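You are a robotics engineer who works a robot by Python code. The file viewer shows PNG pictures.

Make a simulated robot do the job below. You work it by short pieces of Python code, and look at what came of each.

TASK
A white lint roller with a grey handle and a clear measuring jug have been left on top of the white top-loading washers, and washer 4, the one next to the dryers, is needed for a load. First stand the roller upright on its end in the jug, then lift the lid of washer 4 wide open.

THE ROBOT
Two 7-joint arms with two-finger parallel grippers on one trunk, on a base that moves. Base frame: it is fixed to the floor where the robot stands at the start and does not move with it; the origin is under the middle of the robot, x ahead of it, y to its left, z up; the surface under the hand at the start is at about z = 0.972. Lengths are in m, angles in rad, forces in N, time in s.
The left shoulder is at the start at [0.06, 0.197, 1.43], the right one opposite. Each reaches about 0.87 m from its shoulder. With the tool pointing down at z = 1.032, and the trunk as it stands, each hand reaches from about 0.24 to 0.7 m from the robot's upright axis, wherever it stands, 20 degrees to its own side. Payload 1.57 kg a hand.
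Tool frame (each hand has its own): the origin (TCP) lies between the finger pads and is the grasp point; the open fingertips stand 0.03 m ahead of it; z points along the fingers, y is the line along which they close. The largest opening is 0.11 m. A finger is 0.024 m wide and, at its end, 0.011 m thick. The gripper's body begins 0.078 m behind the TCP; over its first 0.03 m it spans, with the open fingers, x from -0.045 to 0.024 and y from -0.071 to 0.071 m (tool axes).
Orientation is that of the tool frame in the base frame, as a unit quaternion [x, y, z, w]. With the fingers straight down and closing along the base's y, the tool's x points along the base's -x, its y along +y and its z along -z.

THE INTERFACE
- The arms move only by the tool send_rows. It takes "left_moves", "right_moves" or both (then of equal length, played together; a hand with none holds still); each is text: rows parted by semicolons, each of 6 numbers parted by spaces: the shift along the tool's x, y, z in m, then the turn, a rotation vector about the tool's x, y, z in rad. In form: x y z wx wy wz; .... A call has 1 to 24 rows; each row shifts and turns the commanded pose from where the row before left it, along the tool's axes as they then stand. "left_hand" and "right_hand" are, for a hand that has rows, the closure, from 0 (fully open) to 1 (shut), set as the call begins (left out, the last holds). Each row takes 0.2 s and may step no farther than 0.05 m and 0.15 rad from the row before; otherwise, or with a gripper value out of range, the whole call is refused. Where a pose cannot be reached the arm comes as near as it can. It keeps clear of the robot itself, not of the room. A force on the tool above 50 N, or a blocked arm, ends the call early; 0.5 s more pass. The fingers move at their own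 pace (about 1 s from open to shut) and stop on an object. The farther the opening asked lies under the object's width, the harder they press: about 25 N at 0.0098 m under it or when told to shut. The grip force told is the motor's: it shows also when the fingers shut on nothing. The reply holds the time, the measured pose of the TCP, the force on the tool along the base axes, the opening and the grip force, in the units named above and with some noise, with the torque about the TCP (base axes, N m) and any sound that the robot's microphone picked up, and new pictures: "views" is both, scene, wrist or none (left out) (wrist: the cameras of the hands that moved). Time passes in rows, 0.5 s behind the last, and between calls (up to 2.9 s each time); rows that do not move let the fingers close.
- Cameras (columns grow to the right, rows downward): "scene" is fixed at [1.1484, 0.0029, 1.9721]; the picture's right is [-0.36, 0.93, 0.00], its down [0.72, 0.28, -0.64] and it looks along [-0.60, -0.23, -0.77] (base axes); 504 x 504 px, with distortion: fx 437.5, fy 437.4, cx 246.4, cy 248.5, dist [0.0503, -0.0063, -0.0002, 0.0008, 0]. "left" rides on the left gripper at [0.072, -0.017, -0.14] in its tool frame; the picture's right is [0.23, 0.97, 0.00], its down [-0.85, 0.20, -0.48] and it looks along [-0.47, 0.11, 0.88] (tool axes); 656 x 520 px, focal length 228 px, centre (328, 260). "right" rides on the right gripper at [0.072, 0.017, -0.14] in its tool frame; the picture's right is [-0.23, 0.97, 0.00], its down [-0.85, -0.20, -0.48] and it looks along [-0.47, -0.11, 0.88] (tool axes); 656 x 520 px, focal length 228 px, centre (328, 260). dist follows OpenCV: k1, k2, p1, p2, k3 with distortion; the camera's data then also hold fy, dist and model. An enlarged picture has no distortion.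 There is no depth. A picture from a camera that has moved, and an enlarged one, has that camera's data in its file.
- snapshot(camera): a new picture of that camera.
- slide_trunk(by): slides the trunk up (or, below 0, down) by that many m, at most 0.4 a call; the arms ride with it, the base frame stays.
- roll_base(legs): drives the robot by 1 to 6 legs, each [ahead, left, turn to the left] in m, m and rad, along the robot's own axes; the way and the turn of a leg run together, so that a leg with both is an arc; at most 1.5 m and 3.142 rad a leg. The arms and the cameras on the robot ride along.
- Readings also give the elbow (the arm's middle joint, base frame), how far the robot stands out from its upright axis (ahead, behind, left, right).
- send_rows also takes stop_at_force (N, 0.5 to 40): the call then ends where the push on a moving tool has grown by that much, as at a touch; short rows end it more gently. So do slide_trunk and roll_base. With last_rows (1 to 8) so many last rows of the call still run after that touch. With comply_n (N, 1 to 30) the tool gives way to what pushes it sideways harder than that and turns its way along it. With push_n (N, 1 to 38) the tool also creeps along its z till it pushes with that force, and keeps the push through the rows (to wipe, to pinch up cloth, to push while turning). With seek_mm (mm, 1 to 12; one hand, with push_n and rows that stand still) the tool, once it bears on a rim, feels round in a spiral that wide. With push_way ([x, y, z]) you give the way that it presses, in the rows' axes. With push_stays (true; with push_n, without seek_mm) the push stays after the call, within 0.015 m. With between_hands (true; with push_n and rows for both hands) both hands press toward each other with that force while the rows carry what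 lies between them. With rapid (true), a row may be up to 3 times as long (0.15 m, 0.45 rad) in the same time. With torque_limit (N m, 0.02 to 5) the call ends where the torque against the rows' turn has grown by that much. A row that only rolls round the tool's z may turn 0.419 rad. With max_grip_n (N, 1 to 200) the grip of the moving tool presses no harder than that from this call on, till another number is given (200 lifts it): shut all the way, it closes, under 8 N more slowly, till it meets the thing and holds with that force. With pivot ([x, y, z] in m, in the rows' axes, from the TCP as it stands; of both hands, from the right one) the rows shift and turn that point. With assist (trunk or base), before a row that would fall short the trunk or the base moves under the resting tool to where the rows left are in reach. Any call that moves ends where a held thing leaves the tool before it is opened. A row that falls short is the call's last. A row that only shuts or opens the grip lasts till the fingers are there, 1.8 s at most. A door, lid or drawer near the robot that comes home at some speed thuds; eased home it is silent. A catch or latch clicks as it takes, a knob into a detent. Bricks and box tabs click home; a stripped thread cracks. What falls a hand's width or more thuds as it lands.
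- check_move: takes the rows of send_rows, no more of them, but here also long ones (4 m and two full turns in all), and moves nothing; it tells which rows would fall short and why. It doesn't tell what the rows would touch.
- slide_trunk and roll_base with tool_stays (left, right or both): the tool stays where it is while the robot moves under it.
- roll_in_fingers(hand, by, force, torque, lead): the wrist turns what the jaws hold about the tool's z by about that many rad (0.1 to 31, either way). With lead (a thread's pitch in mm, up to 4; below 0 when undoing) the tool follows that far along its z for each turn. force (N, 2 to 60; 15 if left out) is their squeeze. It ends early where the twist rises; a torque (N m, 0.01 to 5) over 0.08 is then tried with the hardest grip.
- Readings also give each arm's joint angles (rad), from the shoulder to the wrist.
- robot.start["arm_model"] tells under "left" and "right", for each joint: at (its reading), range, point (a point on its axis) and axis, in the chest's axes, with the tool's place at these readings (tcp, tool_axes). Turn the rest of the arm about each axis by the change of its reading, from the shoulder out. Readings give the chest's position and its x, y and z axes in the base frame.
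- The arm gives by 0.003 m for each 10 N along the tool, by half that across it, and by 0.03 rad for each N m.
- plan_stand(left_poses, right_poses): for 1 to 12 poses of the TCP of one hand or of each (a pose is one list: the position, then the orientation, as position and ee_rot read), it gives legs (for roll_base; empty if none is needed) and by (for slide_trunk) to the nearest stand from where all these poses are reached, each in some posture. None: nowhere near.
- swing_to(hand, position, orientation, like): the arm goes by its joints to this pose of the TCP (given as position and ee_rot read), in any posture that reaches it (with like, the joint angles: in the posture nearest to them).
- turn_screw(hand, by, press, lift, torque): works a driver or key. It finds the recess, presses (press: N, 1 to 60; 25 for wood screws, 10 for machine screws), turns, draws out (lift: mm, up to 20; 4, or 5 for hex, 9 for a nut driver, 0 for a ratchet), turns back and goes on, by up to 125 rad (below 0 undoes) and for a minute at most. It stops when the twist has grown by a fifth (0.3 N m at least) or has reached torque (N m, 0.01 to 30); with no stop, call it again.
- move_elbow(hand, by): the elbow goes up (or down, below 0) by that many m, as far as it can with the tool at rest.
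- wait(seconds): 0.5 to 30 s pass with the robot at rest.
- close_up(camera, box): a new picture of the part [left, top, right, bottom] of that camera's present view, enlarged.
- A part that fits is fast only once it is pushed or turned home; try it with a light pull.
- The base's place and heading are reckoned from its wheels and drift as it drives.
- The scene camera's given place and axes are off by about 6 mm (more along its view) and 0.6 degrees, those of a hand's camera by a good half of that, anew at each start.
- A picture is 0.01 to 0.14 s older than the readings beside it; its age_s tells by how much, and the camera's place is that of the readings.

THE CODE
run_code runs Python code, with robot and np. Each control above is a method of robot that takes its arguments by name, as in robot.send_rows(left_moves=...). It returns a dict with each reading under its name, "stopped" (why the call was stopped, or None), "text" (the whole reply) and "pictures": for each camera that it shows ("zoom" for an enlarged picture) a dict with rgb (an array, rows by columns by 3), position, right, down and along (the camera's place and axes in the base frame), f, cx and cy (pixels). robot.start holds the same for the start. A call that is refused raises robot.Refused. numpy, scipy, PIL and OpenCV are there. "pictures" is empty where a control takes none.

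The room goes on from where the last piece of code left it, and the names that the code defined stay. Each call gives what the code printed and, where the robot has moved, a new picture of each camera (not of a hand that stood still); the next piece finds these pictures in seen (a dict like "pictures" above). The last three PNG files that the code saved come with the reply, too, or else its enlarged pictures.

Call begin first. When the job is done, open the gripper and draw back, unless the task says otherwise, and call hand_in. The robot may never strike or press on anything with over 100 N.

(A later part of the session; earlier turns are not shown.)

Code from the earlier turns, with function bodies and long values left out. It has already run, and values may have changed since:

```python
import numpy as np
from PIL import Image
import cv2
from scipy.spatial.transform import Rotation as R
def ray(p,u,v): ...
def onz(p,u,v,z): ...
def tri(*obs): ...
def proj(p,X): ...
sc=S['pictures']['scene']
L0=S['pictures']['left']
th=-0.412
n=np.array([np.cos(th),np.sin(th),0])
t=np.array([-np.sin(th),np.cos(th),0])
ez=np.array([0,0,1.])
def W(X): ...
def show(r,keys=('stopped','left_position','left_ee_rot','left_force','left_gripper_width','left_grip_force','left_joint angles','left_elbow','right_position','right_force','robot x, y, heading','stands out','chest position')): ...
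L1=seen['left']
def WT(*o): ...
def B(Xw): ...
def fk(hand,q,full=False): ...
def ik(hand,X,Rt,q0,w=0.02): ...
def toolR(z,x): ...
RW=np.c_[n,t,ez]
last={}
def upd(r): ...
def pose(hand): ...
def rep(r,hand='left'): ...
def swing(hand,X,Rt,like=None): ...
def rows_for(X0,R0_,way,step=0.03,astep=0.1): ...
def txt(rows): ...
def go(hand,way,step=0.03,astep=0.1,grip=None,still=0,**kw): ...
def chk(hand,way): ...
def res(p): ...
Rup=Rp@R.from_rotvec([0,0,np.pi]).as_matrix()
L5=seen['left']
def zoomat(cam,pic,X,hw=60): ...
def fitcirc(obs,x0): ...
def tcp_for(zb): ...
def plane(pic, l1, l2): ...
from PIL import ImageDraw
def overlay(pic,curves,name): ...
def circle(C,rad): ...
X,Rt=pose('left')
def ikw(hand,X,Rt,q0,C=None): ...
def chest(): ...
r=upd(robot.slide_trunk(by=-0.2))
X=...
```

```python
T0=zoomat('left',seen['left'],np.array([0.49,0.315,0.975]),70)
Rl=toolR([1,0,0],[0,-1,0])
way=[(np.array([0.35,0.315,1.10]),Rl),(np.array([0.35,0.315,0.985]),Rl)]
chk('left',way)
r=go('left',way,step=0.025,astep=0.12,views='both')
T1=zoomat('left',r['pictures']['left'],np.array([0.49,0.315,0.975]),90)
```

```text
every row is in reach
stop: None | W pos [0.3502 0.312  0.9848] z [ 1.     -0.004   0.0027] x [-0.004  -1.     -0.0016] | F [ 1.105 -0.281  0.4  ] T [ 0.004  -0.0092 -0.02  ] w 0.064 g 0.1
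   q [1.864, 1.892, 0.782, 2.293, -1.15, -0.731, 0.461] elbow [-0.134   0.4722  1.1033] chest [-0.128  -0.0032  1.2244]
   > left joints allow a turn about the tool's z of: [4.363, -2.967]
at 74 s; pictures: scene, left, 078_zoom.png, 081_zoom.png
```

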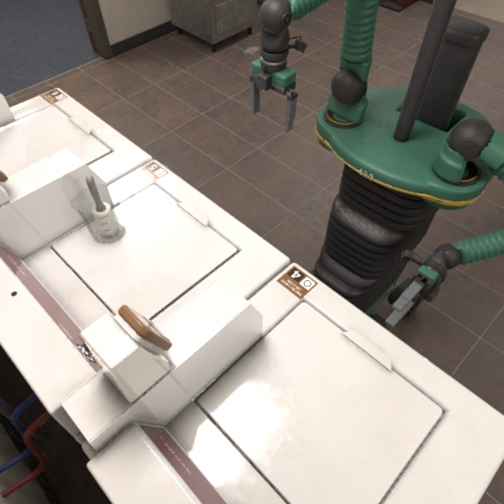

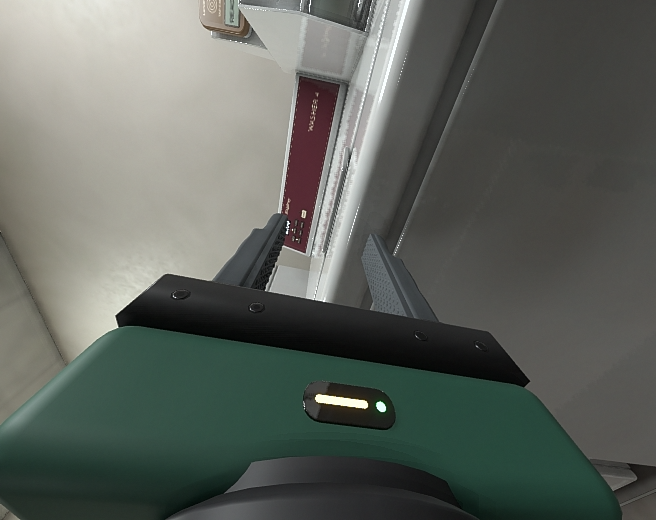

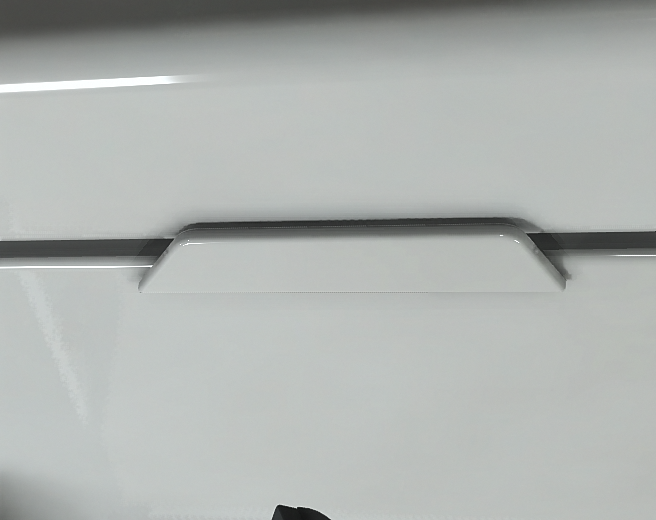

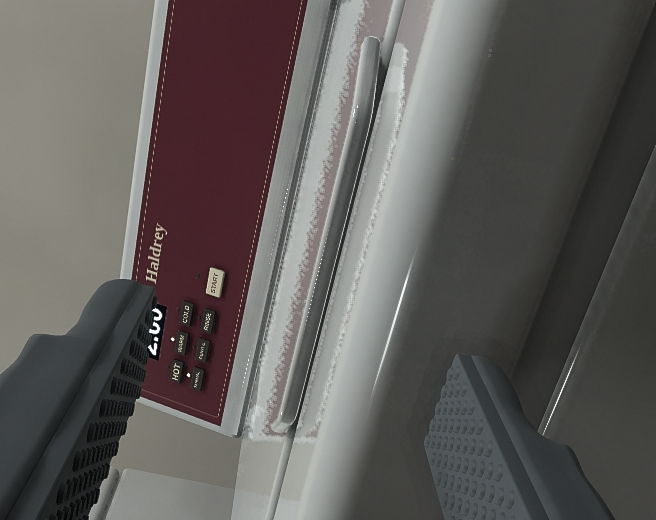

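```python
r=go('left',[(np.array([0.35,0.33,0.960]),Rl)],step=0.02,views='wrist')
T2=zoomat('left',r['pictures']['left'],np.array([0.48,0.29,0.975]),50)
r=go('left',[(np.array([0.35,0.33,1.03]),Rl),(np.array([0.45,0.40,1.04]),Rl)],step=0.02,views='wrist')
T3=zoomat('left',r['pictures']['left'],np.array([0.48,0.315,0.975]),150)
```

```text
stop: None | W pos [0.3494 0.3324 0.9599] z [ 1.     -0.004  -0.0012] x [-0.004  -1.     -0.0008] | F [ 0.2864  0.3434 -0.2   ] T [ 0.0275  0.012  -0.02  ] w 0.064 g 0.1
   q [1.892, 1.925, 0.763, 2.182, -1.297, -0.677, 0.602] elbow [-0.141   0.4668  1.098 ] chest [-0.1281 -0.0046  1.2271]
   > left joints allow a turn about the tool's z of: [4.538, -2.793]
stop: None | W pos [0.4519 0.4026 1.0388] z [ 1.      0.0031 -0.0024] x [ 0.0031 -1.     -0.0016] | F [1.3514 0.154  0.1   ] T [0.0195 0.0303 0.    ] w 0.064 g 0.1
   q [1.67, 1.803, 1.133, 2.004, -0.942, -0.515, 0.595] elbow [-0.0727  0.4942  1.1385] chest [-0.1291 -0.004   1.227 ]
   > left joints allow a turn about the tool's z of: [5.934, -3.142]
at 78 s; pictures: scene, left, 084_zoom.png, 086_zoom.png
```

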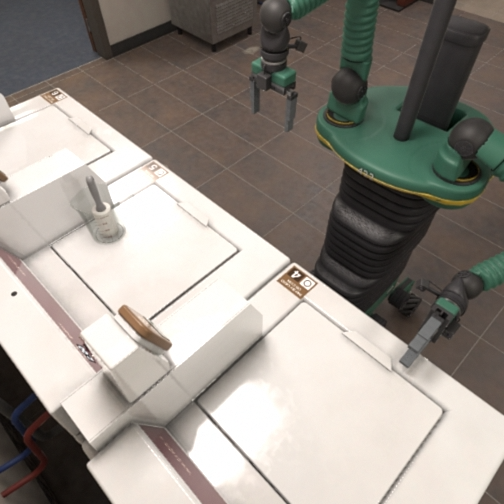

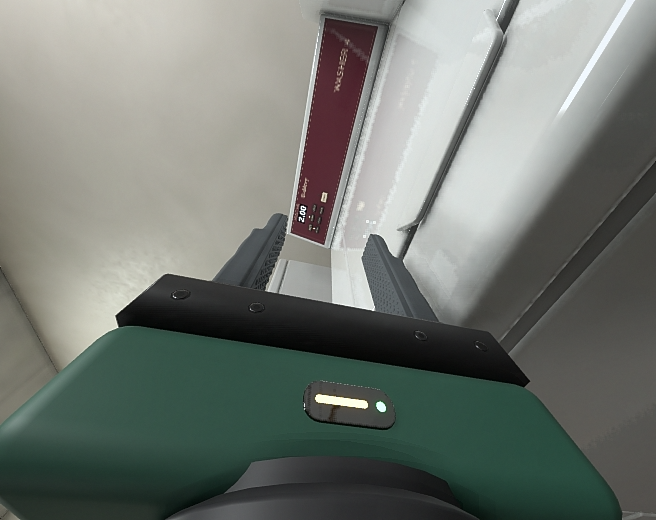

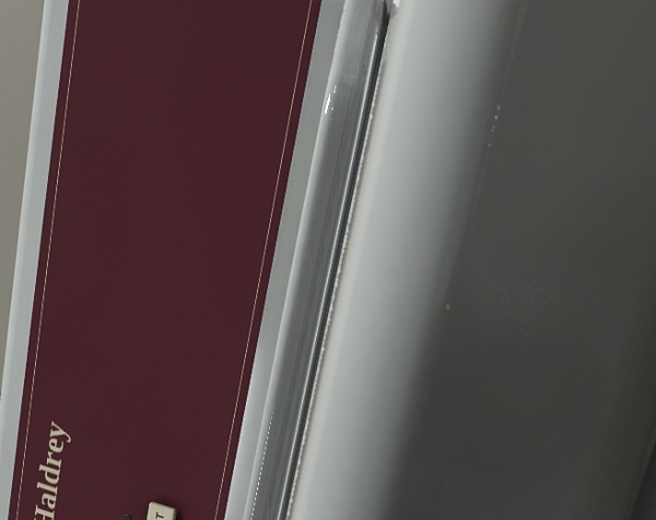

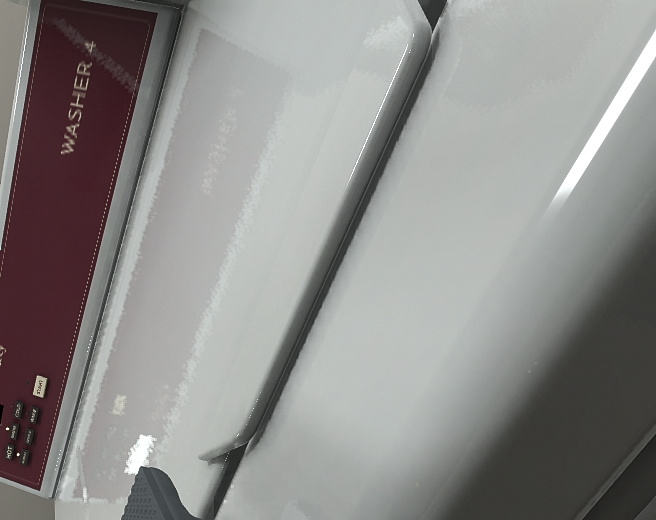

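```python
def rect(pic,n0,t0,t1,z0,z1,ppm=6000):
    ts=np.arange(t1,t0,-1/ppm);zs_=np.arange(z1,z0,-1/ppm)
    T_,Z_=np.meshgrid(ts,zs_)
    P=n0*n+T_[...,None]*t+Z_[...,None]*ez-np.array(pic['position'])
    zz=P@np.array(pic['along'])
    u=pic['cx']+pic['f']*(P@np.array(pic['right']))/zz;v=pic['cy']+pic['f']*(P@np.array(pic['down']))/zz
    im=Image.fromarray(cv2.remap(np.ascontiguousarray(pic['rgb']),u.astype('f'),v.astype('f'),cv2.INTER_CUBIC));dr=ImageDraw.Draw(im)
    for z in np.arange(np.ceil(z0*200)/200,z1,0.005):
        y=(z1-z)*ppm;dr.line([(0,y),(12,y)],fill='red');dr.text((14,y-5),'%.3f'%z,fill='red')
    for tt in np.arange(np.ceil(t0*50)/50,t1,0.02):
        x=(t1-tt)*ppm;dr.line([(x,0),(x,8)],fill='blue');dr.text((x-10,9),'%.2f'%tt,fill='blue')
    dr.text((70,25),str(W(pic['position'])),fill='yellow')
    return np.array(im)
T4=robot.close_up(camera='left',box=[440,0,550,87])['pictures']['zoom']
T5=robot.close_up(camera='left',box=[370,170,480,257])['pictures']['zoom']
Image.fromarray(np.vstack([rect(p_,0.475,0.22,0.41,0.96,1.0) for p_ in (T2,T1,T3,T0)])).save('r1.png')
Image.fromarray(T4['rgb']).save('t4.png');Image.fromarray(T5['rgb']).save('t5.png')
```

```text
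at 78 s; pictures: r1.png, t4.png, t5.png
```

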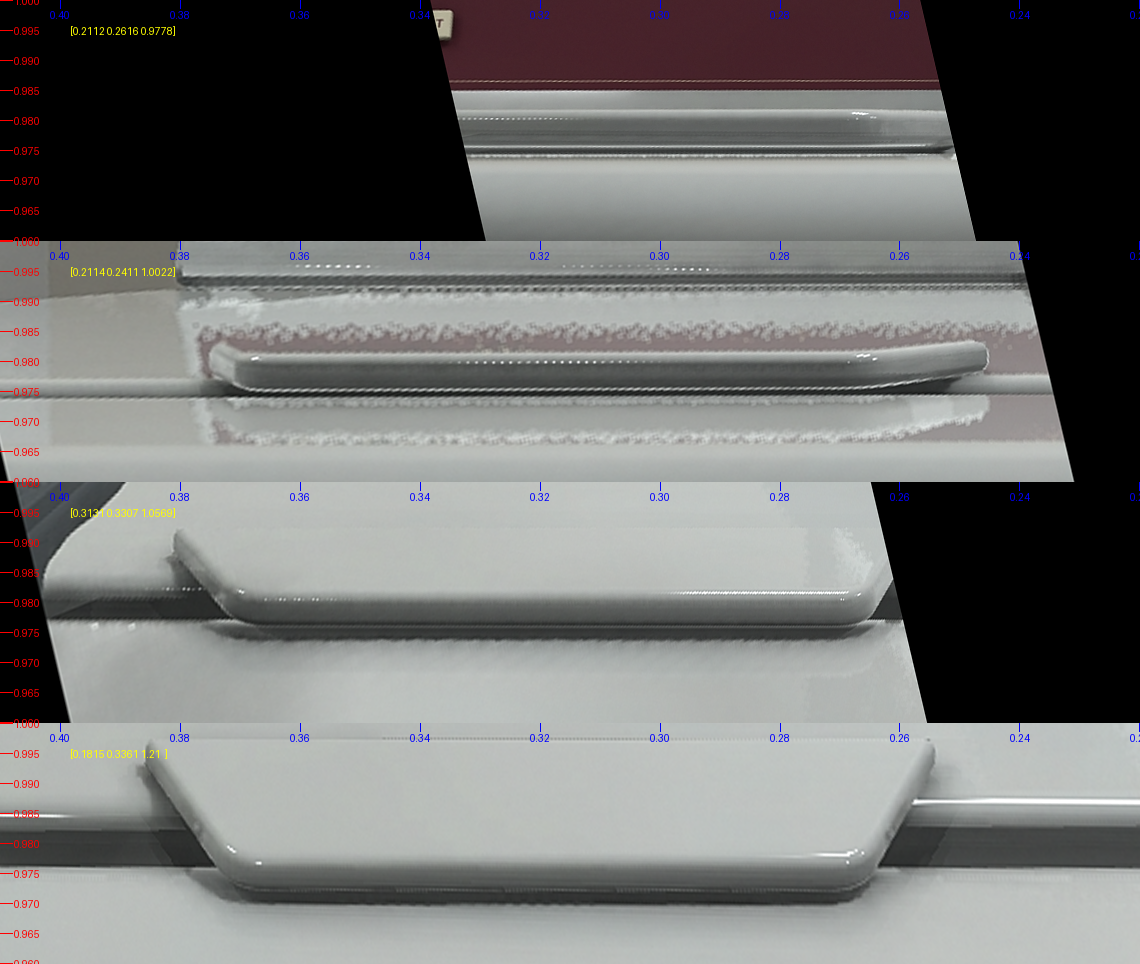

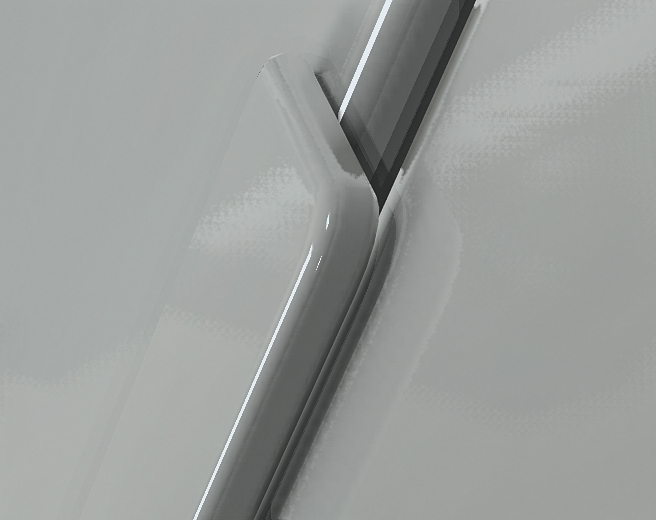

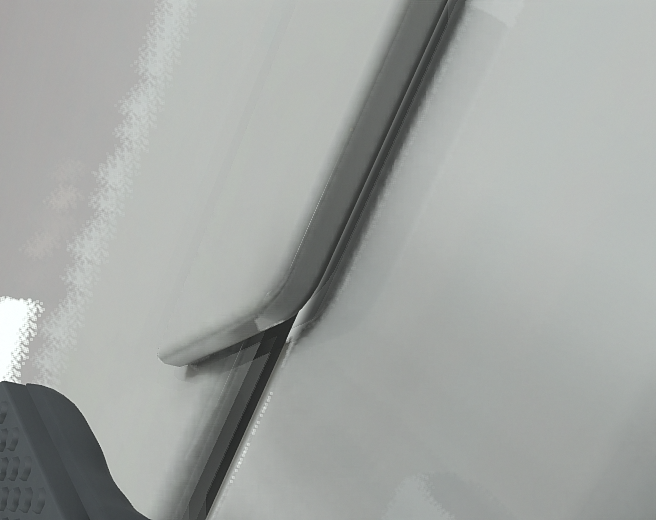

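```python
r=go('left',[(np.array([0.36,0.36,1.12]),Rl)],step=0.025)
Rv=toolR([0.55,0.55,-0.63],[0,0,-1])
chk('left',[(np.array([0.30,0.42,1.30]),Rv)])
print('chair L0',[W(onz(L0,*uv,0.0)) for uv in [(518,193),(590,134),(553,232)]])
print('dryer front bottom L1',[W(onz(L1,*uv,0.9)) for uv in [(512,203),(600,226),(650,244)]])
print('dryer top back corner',WT((L5,538,270),(L1,528,405)))
r=go('left',[(np.array([0.30,0.42,1.30]),Rv)],step=0.03,astep=0.12,views='wrist')
D1=r['pictures']['left']
```

```text
stop: None | W pos [0.3596 0.3582 1.1215] z [ 1.      0.0011 -0.0027] x [ 0.0011 -1.      0.0067] | F [-0.0978 -1.0249  0.3   ] T [-0.012   0.0275 -0.01  ] w 0.064 g 0.1
   q [1.902, 1.534, 1.14, 2.475, -0.719, -0.66, 0.492] elbow [-0.1458  0.4978  1.2236] chest [-0.1289 -0.0042  1.227 ]
   > left joints allow a turn about the tool's z of: [5.236, -2.793]
every row is in reach
chair L0 [array([-0.2129,  1.5233,  0.    ]), array([-0.7028,  1.5533, -0.    ]), array([-0.2079,  2.022 ,  0.    ])]
dryer front bottom L1 [array([0.4286, 0.721 , 0.9   ]), array([0.4306, 1.0825, 0.9   ]), array([0.4485, 1.3227, 0.9   ])]
dryer top back corner (array([0.8383, 0.6631, 1.3053]), [0.0521, 0.0521])
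stop: None | W pos [0.2995 0.4199 1.2993] z [ 0.5558  0.5458 -0.6271] x [-0.4401 -0.4468 -0.7789] | F [0.1263 0.71   0.2   ] T [-0.0172  0.0143  0.01  ] w 0.064 g 0.1
   q [2.073, 0.696, 2.169, 2.224, 1.676, -1.098, -1.716] elbow [-0.1339  0.3664  1.4792] chest [-0.1284 -0.0044  1.227 ]
   > left joints allow a turn about the tool's z of: [1.222, -4.712]
at 83 s; pictures: scene, left
```

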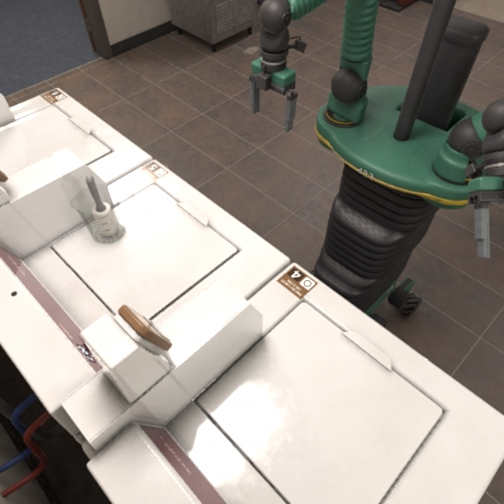

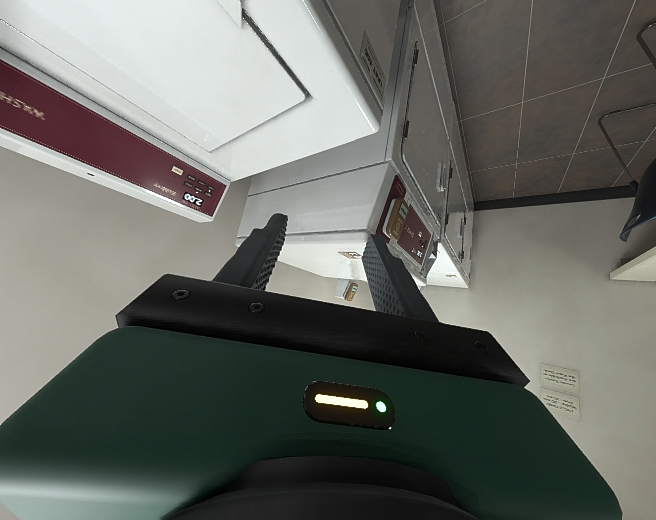

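```python
print('dryer corner',WT((D1,390,160),(L1,531,222)),WT((D1,368,233),(L1,583,260)))
def Rz(h): return R.from_rotvec([0,0,h]).as_matrix()
def ikb(hand,X,Rt,q0,c,h=0):
    Rc=Rz(h);c=np.array(c)
    q,e=ik(hand,Rc.T@(np.array(X)-c),Rc.T@Rt,np.array(q0,float));P=fk(hand,q,1)[2]
    return q,round(e,4),Rc@P[3]+c,round(np.linalg.norm(P[5]-P[1]),3)
Hh=np.array([0.87,0.0,0.972])
def Rhand(phi,sy=-1): return toolR([np.cos(phi),0,-np.sin(phi)],[0,sy,0])
def fork(theta,phi,w=0.06,rc=0.335,tt=0.44):
    P=Hh+rc*np.array([-np.cos(theta),0,np.sin(theta)]);P[1]=tt
    zt=np.array([np.cos(phi),0,-np.sin(phi)]);up=np.array([np.sin(phi),0,np.cos(phi)])
    return P-0.03*zt+w/2*up
for sy in (-1,1):
  q=np.array([1.7,1.7,1.0,2.1,-0.9,-0.6,0.6 if sy<0 else -2.5])
  for thd,ph,c,h in [(10,10,[-0.08,0.3,1.28],0),(25,15,[-0.08,0.3,1.33],0),(40,20,[-0.08,0.3,1.4],0),(40,20,[-0.05,0.35,1.45],-0.7),(40,20,[0.0,0.45,1.45],-1.4),(55,30,[0.09,0.45,1.47],-1.57),(75,45,[0.09,0.45,1.47],-1.57),(90,55,[0.09,0.45,1.47],-1.57),(105,65,[0.09,0.45,1.47],-1.57)]:
    X=fork(np.radians(thd),np.radians(ph));o=ikb('left',X,Rhand(np.radians(ph),sy),q,c,h);q=o[0];print(sy,thd,X,*o)
for sx in (-1,1):
  for X,tl in (([0.488,0.31,1.005],0.1),([0.50,0.31,1.075],-0.08)):
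    print('R',sx,*ikb('right',X,toolR([np.sin(tl),0,-np.cos(tl)],[0,sx,0]),[-0.3,0.6,0,1.2,0,1.3,sx*1.5],[-0.08,0.3,1.28]))
```

```text
dryer corner (array([0.475 , 0.835 , 0.8926]), [0.0008, 0.0008]) (array([0.5128, 0.839 , 1.1124]), [0.0016, 0.0016])
-1 10 [0.5158 0.44   1.0649] [ 0.9871  1.8782  1.1342  2.1766 -0.3684 -1.2782  0.1148] 0.0005 [0.1653 0.7233 1.173 ] 0.351
-1 25 [0.5452 0.44   1.1503] [ 0.9362  1.7745  1.2951  2.1484 -0.0822 -1.2412  0.0308] 0.0002 [0.1845 0.721  1.259 ] 0.358
-1 40 [0.5954 0.44   1.2258] [ 0.8446  1.712   1.386   1.9596  0.1322 -1.1273 -0.0389] 0.0001 [0.2074 0.7039 1.3512] 0.404
-1 40 [0.5954 0.44   1.2258] [ 1.7812  1.6225  1.0287  2.4218 -0.1587 -1.3373  0.2432] 0.0003 [0.2939 0.7228 1.4165] 0.285
-1 40 [0.5954 0.44   1.2258] [ 2.2315  1.2802  0.5107  2.5456 -0.4257 -1.6012  0.8384] 0.2984 [0.4241 0.6417 1.51  ] 0.25
-1 55 [0.6669 0.44   1.2874] [ 2.2315  0.5381  0.2462  2.5456 -0.5738 -0.8341  1.58  ] 0.5621 [0.4423 0.502  1.7198] 0.25
-1 75 [0.7833 0.44   1.338 ] [ 1.899   0.3325  0.2021  2.258  -0.2238 -0.2259  1.644 ] 0.0005 [0.4174 0.4296 1.7531] 0.329
-1 90 [0.8774 0.44   1.3488] [ 1.8547  0.5569  0.2358  1.7168 -0.2032  0.2756  1.6262] 0.0004 [0.4761 0.4393 1.7163] 0.459
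-1 105 [0.9712 0.44   1.3355] [ 1.7508  0.9832  0.2271  0.906  -0.2029  0.833   1.5789] 0.0009 [0.5626 0.4348 1.6142] 0.588
1 10 [0.5158 0.44   1.0649] [ 0.9665  1.8368  1.1159  2.1766 -0.357  -1.2945 -2.982 ] 0.0005 [0.172  0.723  1.1846] 0.351
1 25 [0.5452 0.44   1.1503] [ 0.8991  1.6581  1.2339  2.1484 -0.0575 -1.2498 -2.982 ] 0.0002 [0.1959 0.7184 1.2925] 0.358
1 40 [0.5954 0.44   1.2258] [ 0.8012  1.5378  1.267   1.9596  0.165  -1.1005 -2.982 ] 0.0002 [0.2183 0.6975 1.401 ] 0.404
1 40 [0.5954 0.44   1.2258] [ 1.664   1.4451  0.9431  2.4218 -0.1261 -1.3677 -2.6823] 0.0003 [0.3224 0.7031 1.4691] 0.285
1 40 [0.5954 0.44   1.2258] [ 2.2315  1.2799  0.5106  2.5456 -0.4257 -1.601  -2.303 ] 0.2985 [0.4241 0.6417 1.51  ] 0.25
1 55 [0.6669 0.44   1.2874] [ 2.2315  0.5379  0.2463  2.5456 -0.5737 -0.8338 -1.5615] 0.562 [0.4423 0.502  1.7199] 0.25
1 75 [0.7833 0.44   1.338 ] [ 1.8991  0.3325  0.2022  2.2579 -0.2238 -0.2258 -1.4975] 0.0005 [0.4174 0.4296 1.7531] 0.329
1 90 [0.8774 0.44   1.3488] [ 1.8547  0.5569  0.2358  1.7167 -0.2032  0.2757 -1.5154] 0.0004 [0.4761 0.4393 1.7163] 0.459
1 105 [0.9712 0.44   1.3355] [ 1.7508  0.9834  0.2272  0.9057 -0.2029  0.8331 -1.5627] 0.0009 [0.5626 0.4348 1.6142] 0.589
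R -1 [-0.4535  0.9682 -0.083   1.3443  0.0441  0.7405 -1.1927] 0.0002 [0.2267 0.2218 1.4285] 0.529
R -1 [-0.3766  1.0233 -0.0267  0.9759  0.0555  1.2191 -1.2302] 0.0002 [0.2416 0.207  1.413 ] 0.581
R 1 [-0.4739  0.9698 -0.116   1.3445  0.0839  0.7415  1.9237] 0.0003 [0.2249 0.2259 1.4281] 0.529
R 1 [-0.3887  1.0235 -0.0523  0.9762  0.0786  1.2196  1.9004] 0.0002 [0.2406 0.2093 1.413 ] 0.581
at 83 s; pictures: none, as the robot has not moved
```

```python
Rw=Rhand(np.radians(10))
Xw=np.array([0.36,0.14,1.20])
o=ikw('left',Xw,Rw,[1.0,1.6,1.2,2.2,-0.3,-1.2,0.2]);print(o)
r=swing('left',Xw,Rw,o[0])
r=upd(robot.slide_trunk(by=0.06))
c,_=chest();h=last['robot x, y, heading'][2]-th
r=upd(robot.roll_base(legs=[[-0.08-c[0],0.30-c[1],-h]]));rep(r);print(r['robot x, y, heading'])
Rr=toolR([np.sin(0.08),0,-np.cos(0.08)],[0,-1,0])
way=[(np.array([0.475,0.31,1.14]),Rr)]
chk('right',way)
r=go('right',way,step=0.025,astep=0.12,grip=0.5,views='both')
```

```text
(array([ 0.9152,  1.3649,  1.6693,  2.5456,  0.467 , -1.678 ,  0.127 ]), np.float64(0.4222), array([0.1379, 0.4152, 1.2946]))
Traceback (most recent call last):
  File "code31", line 5, in <module>
    r=swing('left',Xw,Rw,o[0])
  File "code7", line 18, in swing
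    r=upd(robot.swing_to(**kw));rep(r,hand);return r
          ~~~~~~~~~~~~~~^^^^^^
Refused: it found no way there; nothing moved
at 83 s; pictures: scene
```

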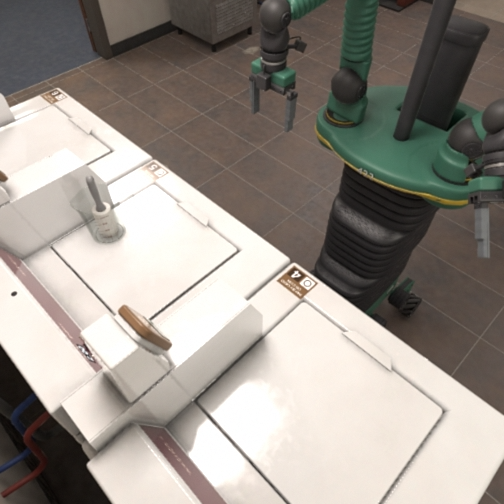

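```python
r=upd(robot.slide_trunk(by=0.07))
Xw=np.array([0.42,0.20,1.11])
o=ikw('left',Xw,Rw,[1.0,1.6,1.0,2.2,-0.4,-1.2,0.2]);print(o)
r=swing('left',Xw,Rw,o[0])
c,_=chest();h=last['robot x, y, heading'][2]-th
r=upd(robot.roll_base(legs=[[-0.09-c[0],0.29-c[1],-h]]));rep(r);print(r['robot x, y, heading'])
Rr=toolR([np.sin(0.08),0,-np.cos(0.08)],[0,-1,0])
way=[(np.array([0.475,0.31,1.14]),Rr)]
chk('right',way)
```

```text
(array([ 1.1718,  1.615 ,  1.0242,  2.3948, -0.364 , -1.2608,  0.2877]), np.float64(0.0), array([0.0729, 0.4692, 1.2655]))
stop: None | W pos [0.4209 0.1999 1.1101] z [ 0.9841 -0.     -0.1774] x [ 0.0006 -1.      0.0035] | F [-0.057   0.6299  0.4   ] T [ 0.0143  0.0172 -0.04  ] w 0.064 g 0.0
   q [1.162, 1.58, 1.021, 2.41, -0.349, -1.276, 0.316] elbow [0.0763 0.4643 1.2757] chest [-0.1268 -0.0039  1.295 ]
stop: None | W pos [0.4567 0.5045 1.1089] z [ 0.9839 -0.0058 -0.1789] x [-0.0038 -0.9999  0.0114] | F [-0.7038  1.1111 -1.2   ] T [-0.0378 -0.0383 -0.08  ] w 0.064 g 0.0
   q [1.162, 1.58, 1.023, 2.409, -0.347, -1.274, 0.316] elbow [0.1143 0.7627 1.2723] chest [-0.0918  0.305   1.296 ]
[0.0305, 0.3046, -0.409]
every row is in reach
at 91 s; pictures: scene, right, left
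```

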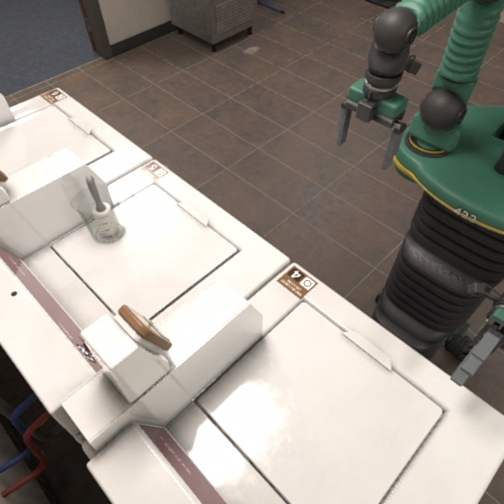

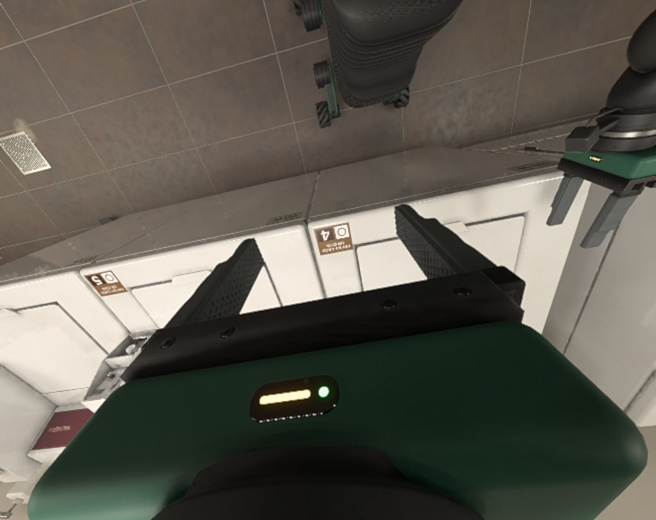

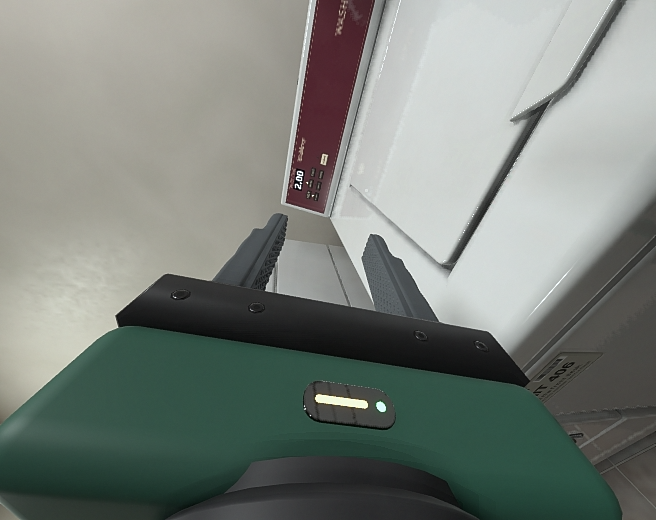

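```python
r=go('right',way,step=0.025,astep=0.12,grip=0.5,views='wrist')
P1=r['pictures']['right']
U1=zoomat('right',P1,np.array([0.488,0.315,0.98]),90)
r=go('right',[(np.array([0.485,0.31,1.05]),Rr)],step=0.015,views='both')
P2=r['pictures']['right']
U2=zoomat('right',P2,np.array([0.488,0.315,0.98]),110)
```

```text
stop: None | W pos [0.4721 0.3009 1.1413] z [ 0.0808  0.0069 -0.9967] x [ 0.0019 -1.     -0.0067] | F [ 0.1371 -0.8131 -0.6   ] T [ 0.004  -0.0092  0.04  ] w 0.0549 g 0.1
   q [-0.216, 0.754, 0.279, 1.332, -0.257, 1.011, -1.025] elbow [0.1972 0.1574 1.4989] chest [-0.0917  0.2953  1.2942]
   > right joints allow a turn about the tool's z of: [2.094, -2.269]
stop: None | W pos [0.4858 0.3087 1.0495] z [ 0.0776  0.0019 -0.997 ] x [ 0.0045 -1.     -0.0016] | F [ 0.8817 -0.2695 -0.8   ] T [-0.0012 -0.0223  0.    ] w 0.0549 g 0.0
   q [-0.25, 0.955, 0.244, 1.278, -0.295, 0.867, -1.0] elbow [0.2279 0.1728 1.4481] chest [-0.0917  0.2953  1.2942]
   > right joints allow a turn about the tool's z of: [1.92, -2.269]
at 97 s; pictures: scene, right, left, 102_zoom.png, 104_zoom.png
```

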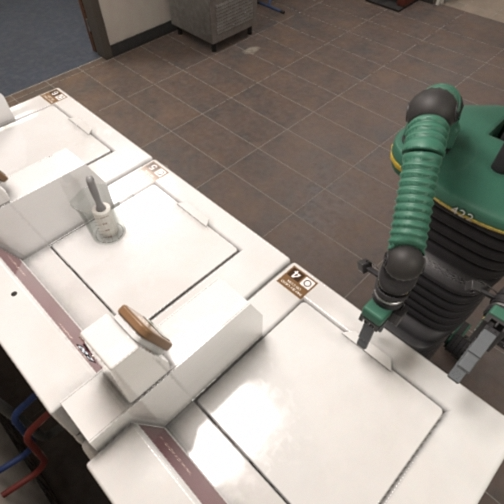

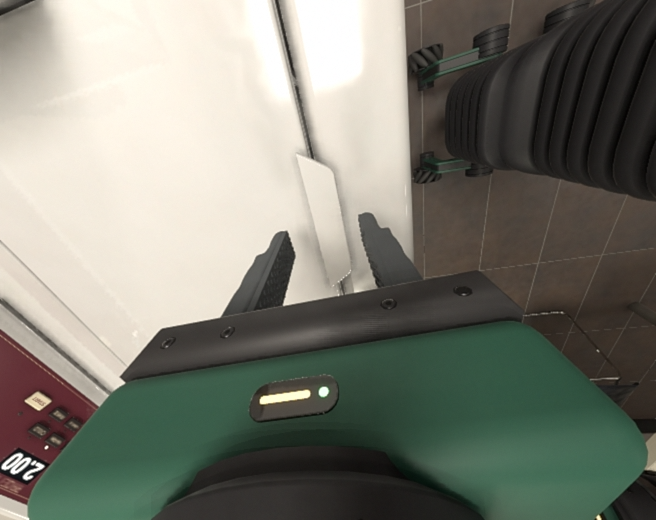

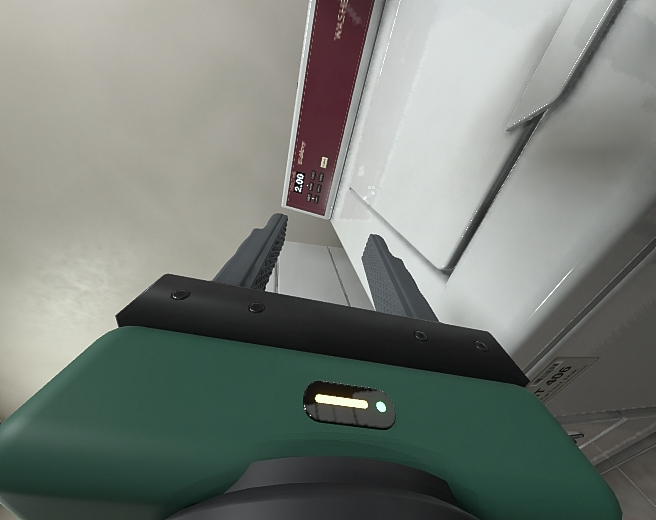

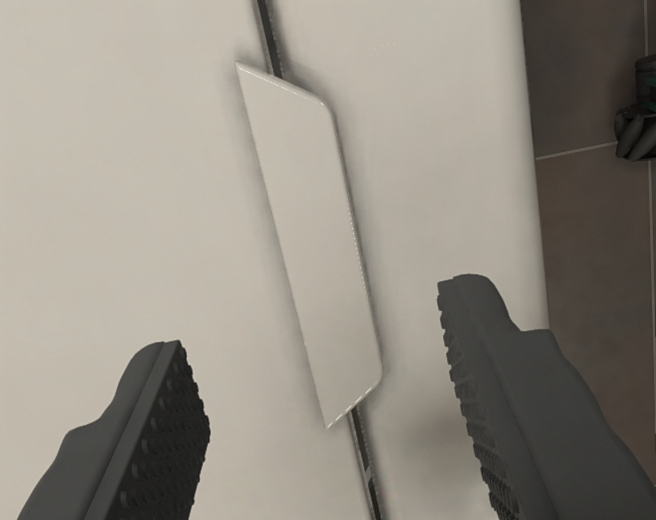

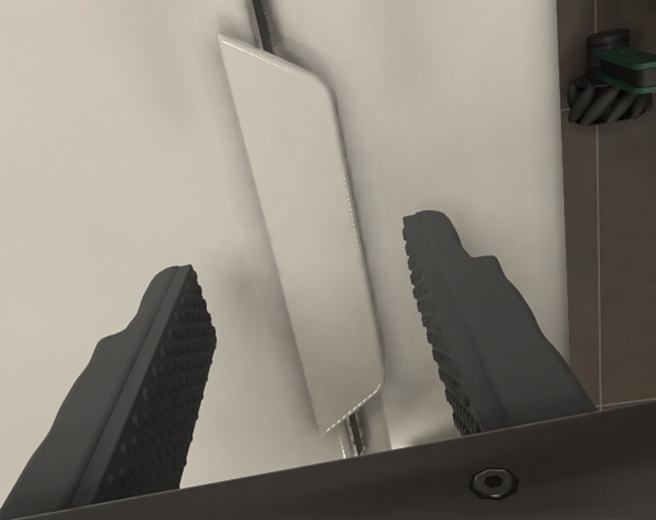

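```python
print(WT((U1,236,62),(U2,218,33)),WT((U1,327,429),(U2,322,434)))
for z in (0.980,):
    print('U1 back',W(onz(U1,236,62,z)),W(onz(U1,327,429,z)),'front',W(onz(U1,335,125,z)),W(onz(U1,382,365,z)))
    print('U2 back',W(onz(U2,218,33,z)),W(onz(U2,322,434,z)),'front',W(onz(U2,336,105,z)),W(onz(U2,384,370,z)))
print('washer front',W(onz(U1,521,10,0.96)),W(onz(U1,547,320,0.96)))
print('wheels',[W(onz(P2,*uv,0.05)) for uv in [(408,55),(412,175),(440,44),(425,184)]])
Lw=seen['left']
print('left cam tab corner',W(onz(Lw,507,130,0.98)),'lid corner',W(onz(Lw,448,271,0.976)),W(onz(Lw,351,188,0.976)))
```

```text
(array([0.501 , 0.2414, 0.9935]), [0.0002, 0.0002]) (array([0.5072, 0.3883, 0.9715]), [0.0004, 0.0004])
U1 back [0.5035 0.2418 0.98  ] [0.5051 0.3839 0.98  ] front [0.4754 0.2683 0.98  ] [0.477  0.3598 0.98  ]
U2 back [0.504 0.242 0.98 ] [0.5056 0.3823 0.98  ] front [0.4758 0.2678 0.98  ] [0.4778 0.3587 0.98  ]
washer front [0.4076 0.2487 0.96  ] [0.4101 0.3618 0.96  ]
wheels [array([0.1957, 0.0469, 0.05  ]), array([0.2029, 0.4805, 0.05  ]), array([0.0828, 0.0436, 0.05  ]), array([0.1466, 0.5339, 0.05  ])]
left cam tab corner [0.503  0.3876 0.98  ] lid corner [0.4891 0.5125 0.976 ] [0.859  0.5162 0.976 ]
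at 97 s; pictures: none, as the robot has not moved
```

```python
Rr=Rz(-0.011)@toolR([np.sin(0.08),0,-np.cos(0.08)],[0,-1,0])
r=go('right',[(np.array([0.4878,0.305,1.02]),Rr)],step=0.008,grip=0.6,still=3)
r=go('right',[(np.array([0.4878,0.305,0.995]),Rr)],step=0.0012,stop_at_force=4,views='both')
U3=robot.close_up(camera='right',box=[250,150,410,277])['pictures']['zoom']
Lw=robot.snapshot(camera='left')['pictures']['left']
U4=robot.close_up(camera='left',box=[476,0,656,143])['pictures']['zoom']
```

```text
stop: None | W pos [0.4884 0.3068 1.018 ] z [ 0.0804 -0.0053 -0.9967] x [-0.0118 -0.9999  0.0044] | F [0.0747 0.5783 0.    ] T [-0.0092 -0.004   0.01  ] w 0.0437 g 0.0
   q [-0.262, 1.014, 0.223, 1.262, -0.307, 0.824, -0.974] elbow [0.2344 0.1796 1.4283] chest [-0.0918  0.2954  1.2942]
   > right joints allow a turn about the tool's z of: [1.92, -2.269]
stop: stopped in row 16 (right hand): the force on the tool changed by as much as was asked; the commanded pose now lies on the row's line, as far along as the tool got | W pos [0.4892 0.3048 1.0054] z [ 0.0798 -0.0026 -0.9968] x [-0.0117 -0.9999  0.0016] | F [0.9564 0.3088 1.7   ] T [ 0.0561  0.0464 -0.03  ] w 0.0438 g 0.0
   q [-0.262, 1.045, 0.22, 1.253, -0.311, 0.803, -0.976] elbow [0.2392 0.1797 1.4197] chest [-0.0917  0.2954  1.2942]
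   > right joints allow a turn about the tool's z of: [1.92, -2.269]
   > stopped in row 16 (right hand): the force on the tool changed by as much as was asked; the commanded pose now lies on the row's line, as far along as the tool got
at 102 s; pictures: scene, right, 108_zoom.png, 110_zoom.png
```

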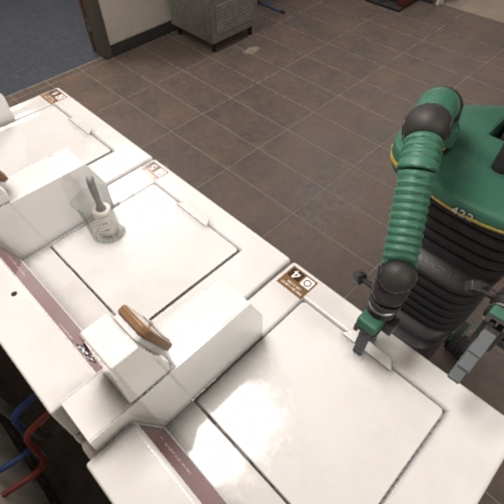

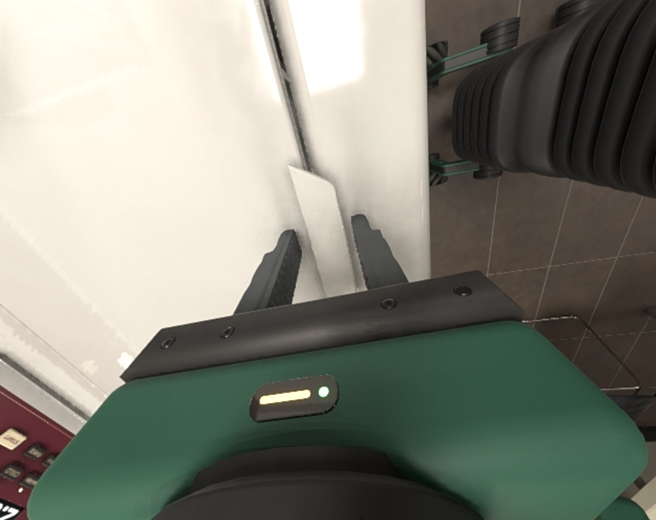

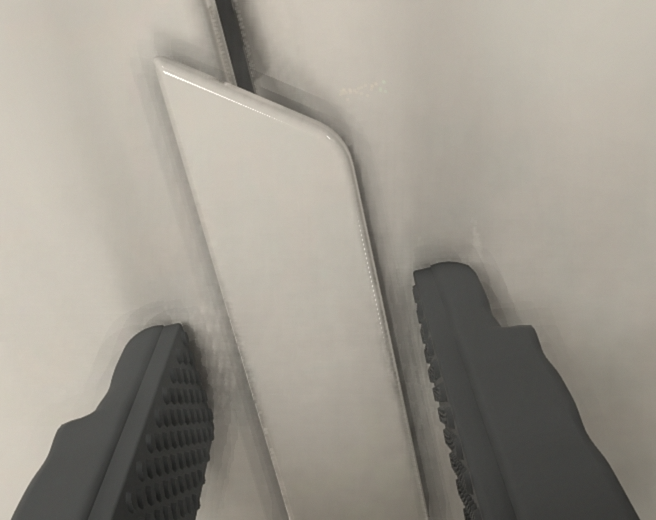

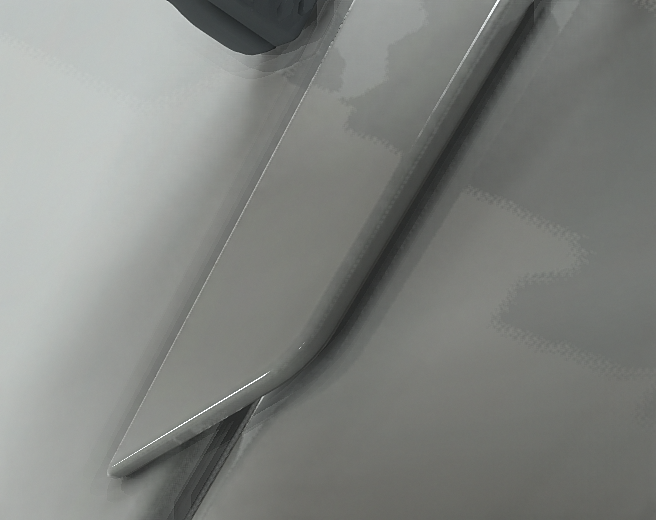

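```python
X,Rt=pose('right')
r=go('right',[(X+np.array([-0.001,0,0]),Rt)],still=7,grip=1.0,views='wrist')
U3=robot.close_up(camera='right',box=[250,150,410,277])['pictures']['zoom']
U4=robot.close_up(camera='left',box=[476,0,656,143])['pictures']['zoom']
```

```text
stop: None | W pos [0.4878 0.3043 1.0044] z [ 0.0793  0.0002 -0.9969] x [-0.0116 -0.9999 -0.0011] | F [0.5159 1.3168 0.1   ] T [ 0.0172 -0.0143  0.05  ] w 0.0291 g 25.2
   q [-0.258, 1.038, 0.222, 1.267, -0.311, 0.792, -0.977] elbow [0.239  0.1768 1.4238] chest [-0.0921  0.2952  1.2949]
   > right joints allow a turn about the tool's z of: [1.92, -2.269]
at 104 s; pictures: scene, right, 113_zoom.png, 114_zoom.png
```

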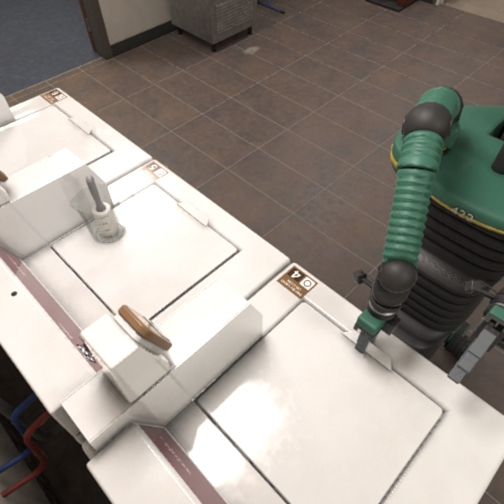

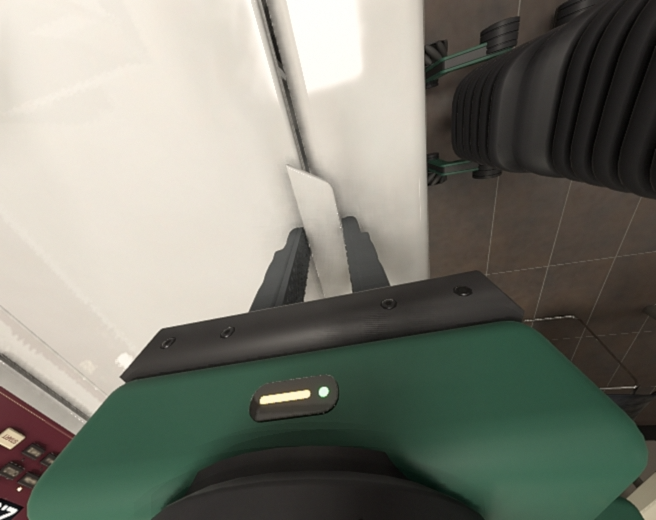

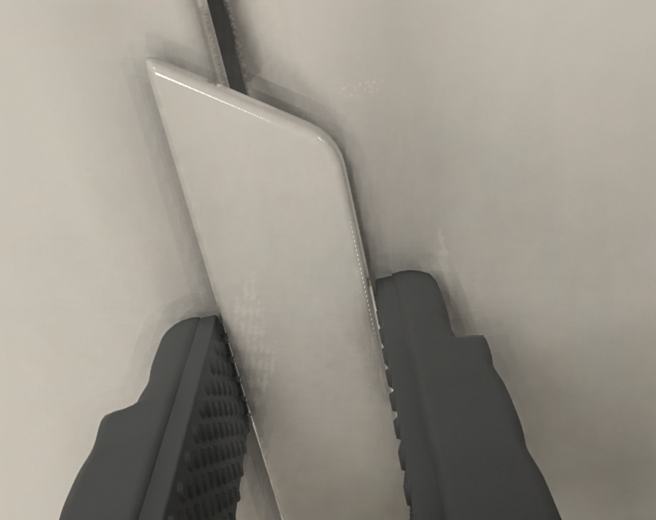

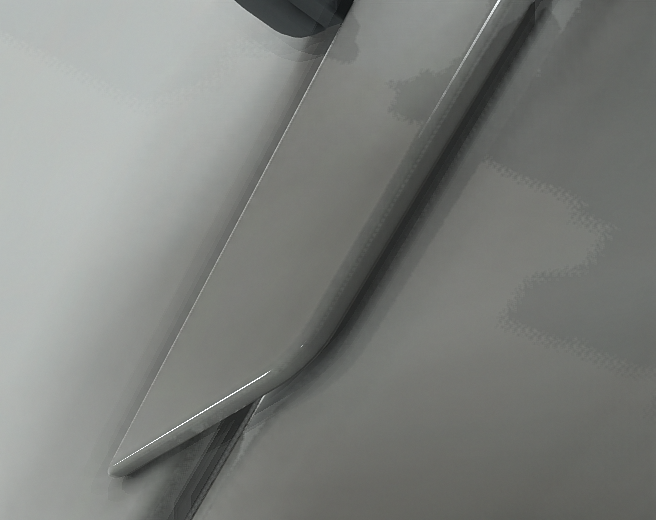

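```python
r=go('left',[(np.array([0.44,0.45,1.065]),Rw)],step=0.015,grip=0.36)
Hh=np.array([0.866,0.0,0.970])
Xr0,Rr0=pose('right')
ax=Rz(-0.008)@np.array([0,1.0,0]);Hp0=np.array([0.866,0.31,0.970])
def arcR(deg):
    Q=R.from_rotvec(ax*np.radians(deg)).as_matrix();return Hp0+Q@(Xr0-Hp0),Q@Rr0
print(arcR(10)[0])
r=go('right',[arcR(1.8)],step=0.0015,stop_at_force=22,views='both')
Lw=robot.snapshot(camera='left')['pictures']['left']
U3=robot.close_up(camera='right',box=[250,150,410,277])['pictures']['zoom']
```

```text
stop: None | W pos [0.441  0.4512 1.0657] z [ 0.9848  0.0045 -0.1739] x [ 0.0046 -1.      0.0003] | F [ 0.6476  1.2652 -0.4   ] T [ 0.004  -0.0092  0.01  ] w 0.071 g 0.1
   q [1.016, 1.742, 0.915, 2.36, -0.469, -1.452, 0.291] elbow [0.1445 0.7347 1.2209] chest [-0.0919  0.2948  1.2949]
   > left joints allow a turn about the tool's z of: [4.887, -1.92]
[0.4995 0.3042 1.0695]
stop: None | W pos [0.4889 0.3045 1.0137] z [ 0.0377 -0.001  -0.9993] x [-0.0128 -0.9999  0.0005] | F [ 0.3326  1.2367 -9.6   ] T [-0.1241  0.2841  0.22  ] w 0.029 g 25.4
   q [-0.244, 1.049, 0.243, 1.21, -0.291, 0.878, -1.007] elbow [0.241  0.1762 1.4229] chest [-0.09    0.2951  1.2957]
   > right joints allow a turn about the tool's z of: [2.094, -2.269]
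at 107 s; pictures: scene, right, left, 119_zoom.png
```

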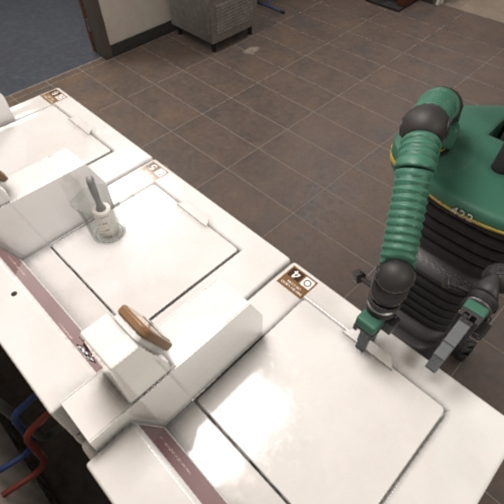

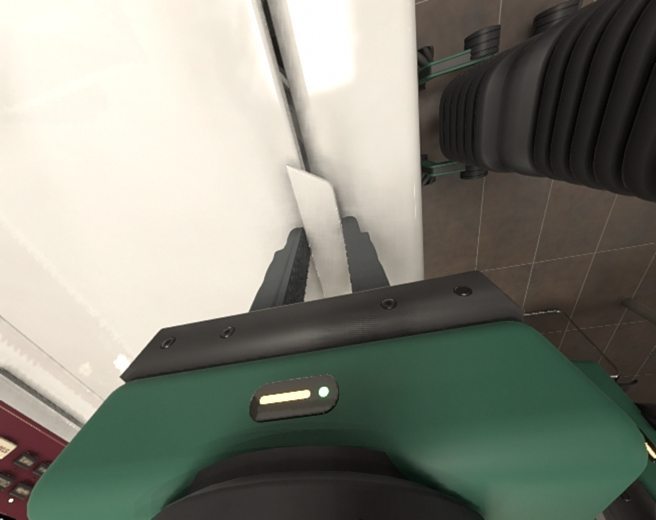

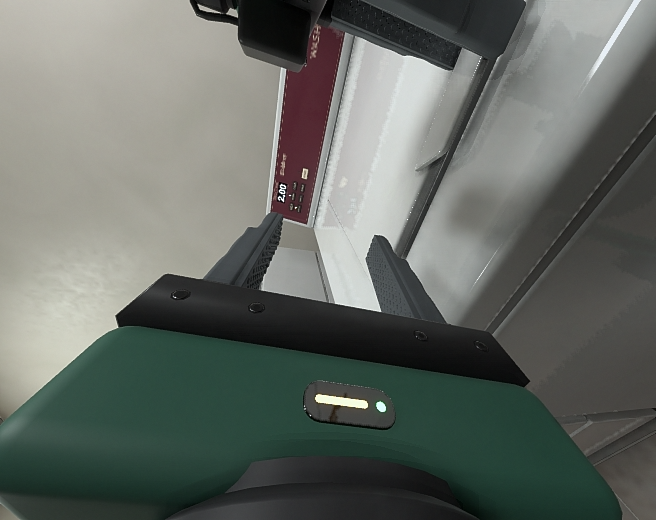

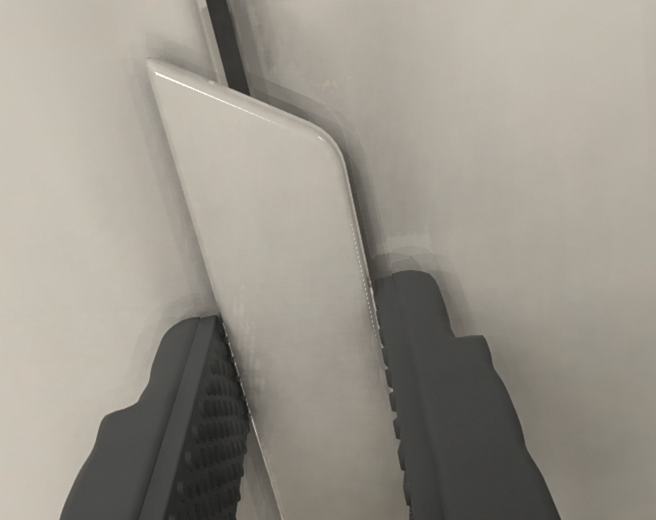

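```python
rows=rows_for(*arcR(1.8),[arcR(v) for v in (4,6,8,10)],step=0.004)
r=upd(robot.send_rows(right_moves=txt(rows),stop_at_force=10,views='both'));rep(r,'right')
print(arcR(10))
Lw=robot.snapshot(camera='left')['pictures']['left']
Image.fromarray(Lw['rgb']).save('lw.png')
Image.fromarray(robot.close_up(camera='left',box=[230,90,450,264])['pictures']['zoom']['rgb']).save('lw2.png')
```

```text
stop: None | W pos [0.4988 0.3052 1.0713] z [-0.1053  0.0002 -0.9944] x [-0.0105 -0.9999  0.0009] | F [-3.4582  0.6714 -9.    ] T [-0.0893  0.1793  0.03  ] w 0.029 g 25.2
   q [-0.23, 1.115, 0.29, 0.88, -0.23, 1.269, -1.101] elbow [0.2497 0.1742 1.4035] chest [-0.0895  0.2948  1.2952]
   > right joints allow a turn about the tool's z of: [3.316, -2.094]
(array([0.4995, 0.3042, 1.0695]), array([[-0.01  , -0.9952, -0.0978],
       [-0.9999,  0.01  ,  0.0011],
       [-0.0001,  0.0978, -0.9952]]))
at 111 s; pictures: scene, right, lw.png, lw2.png
```

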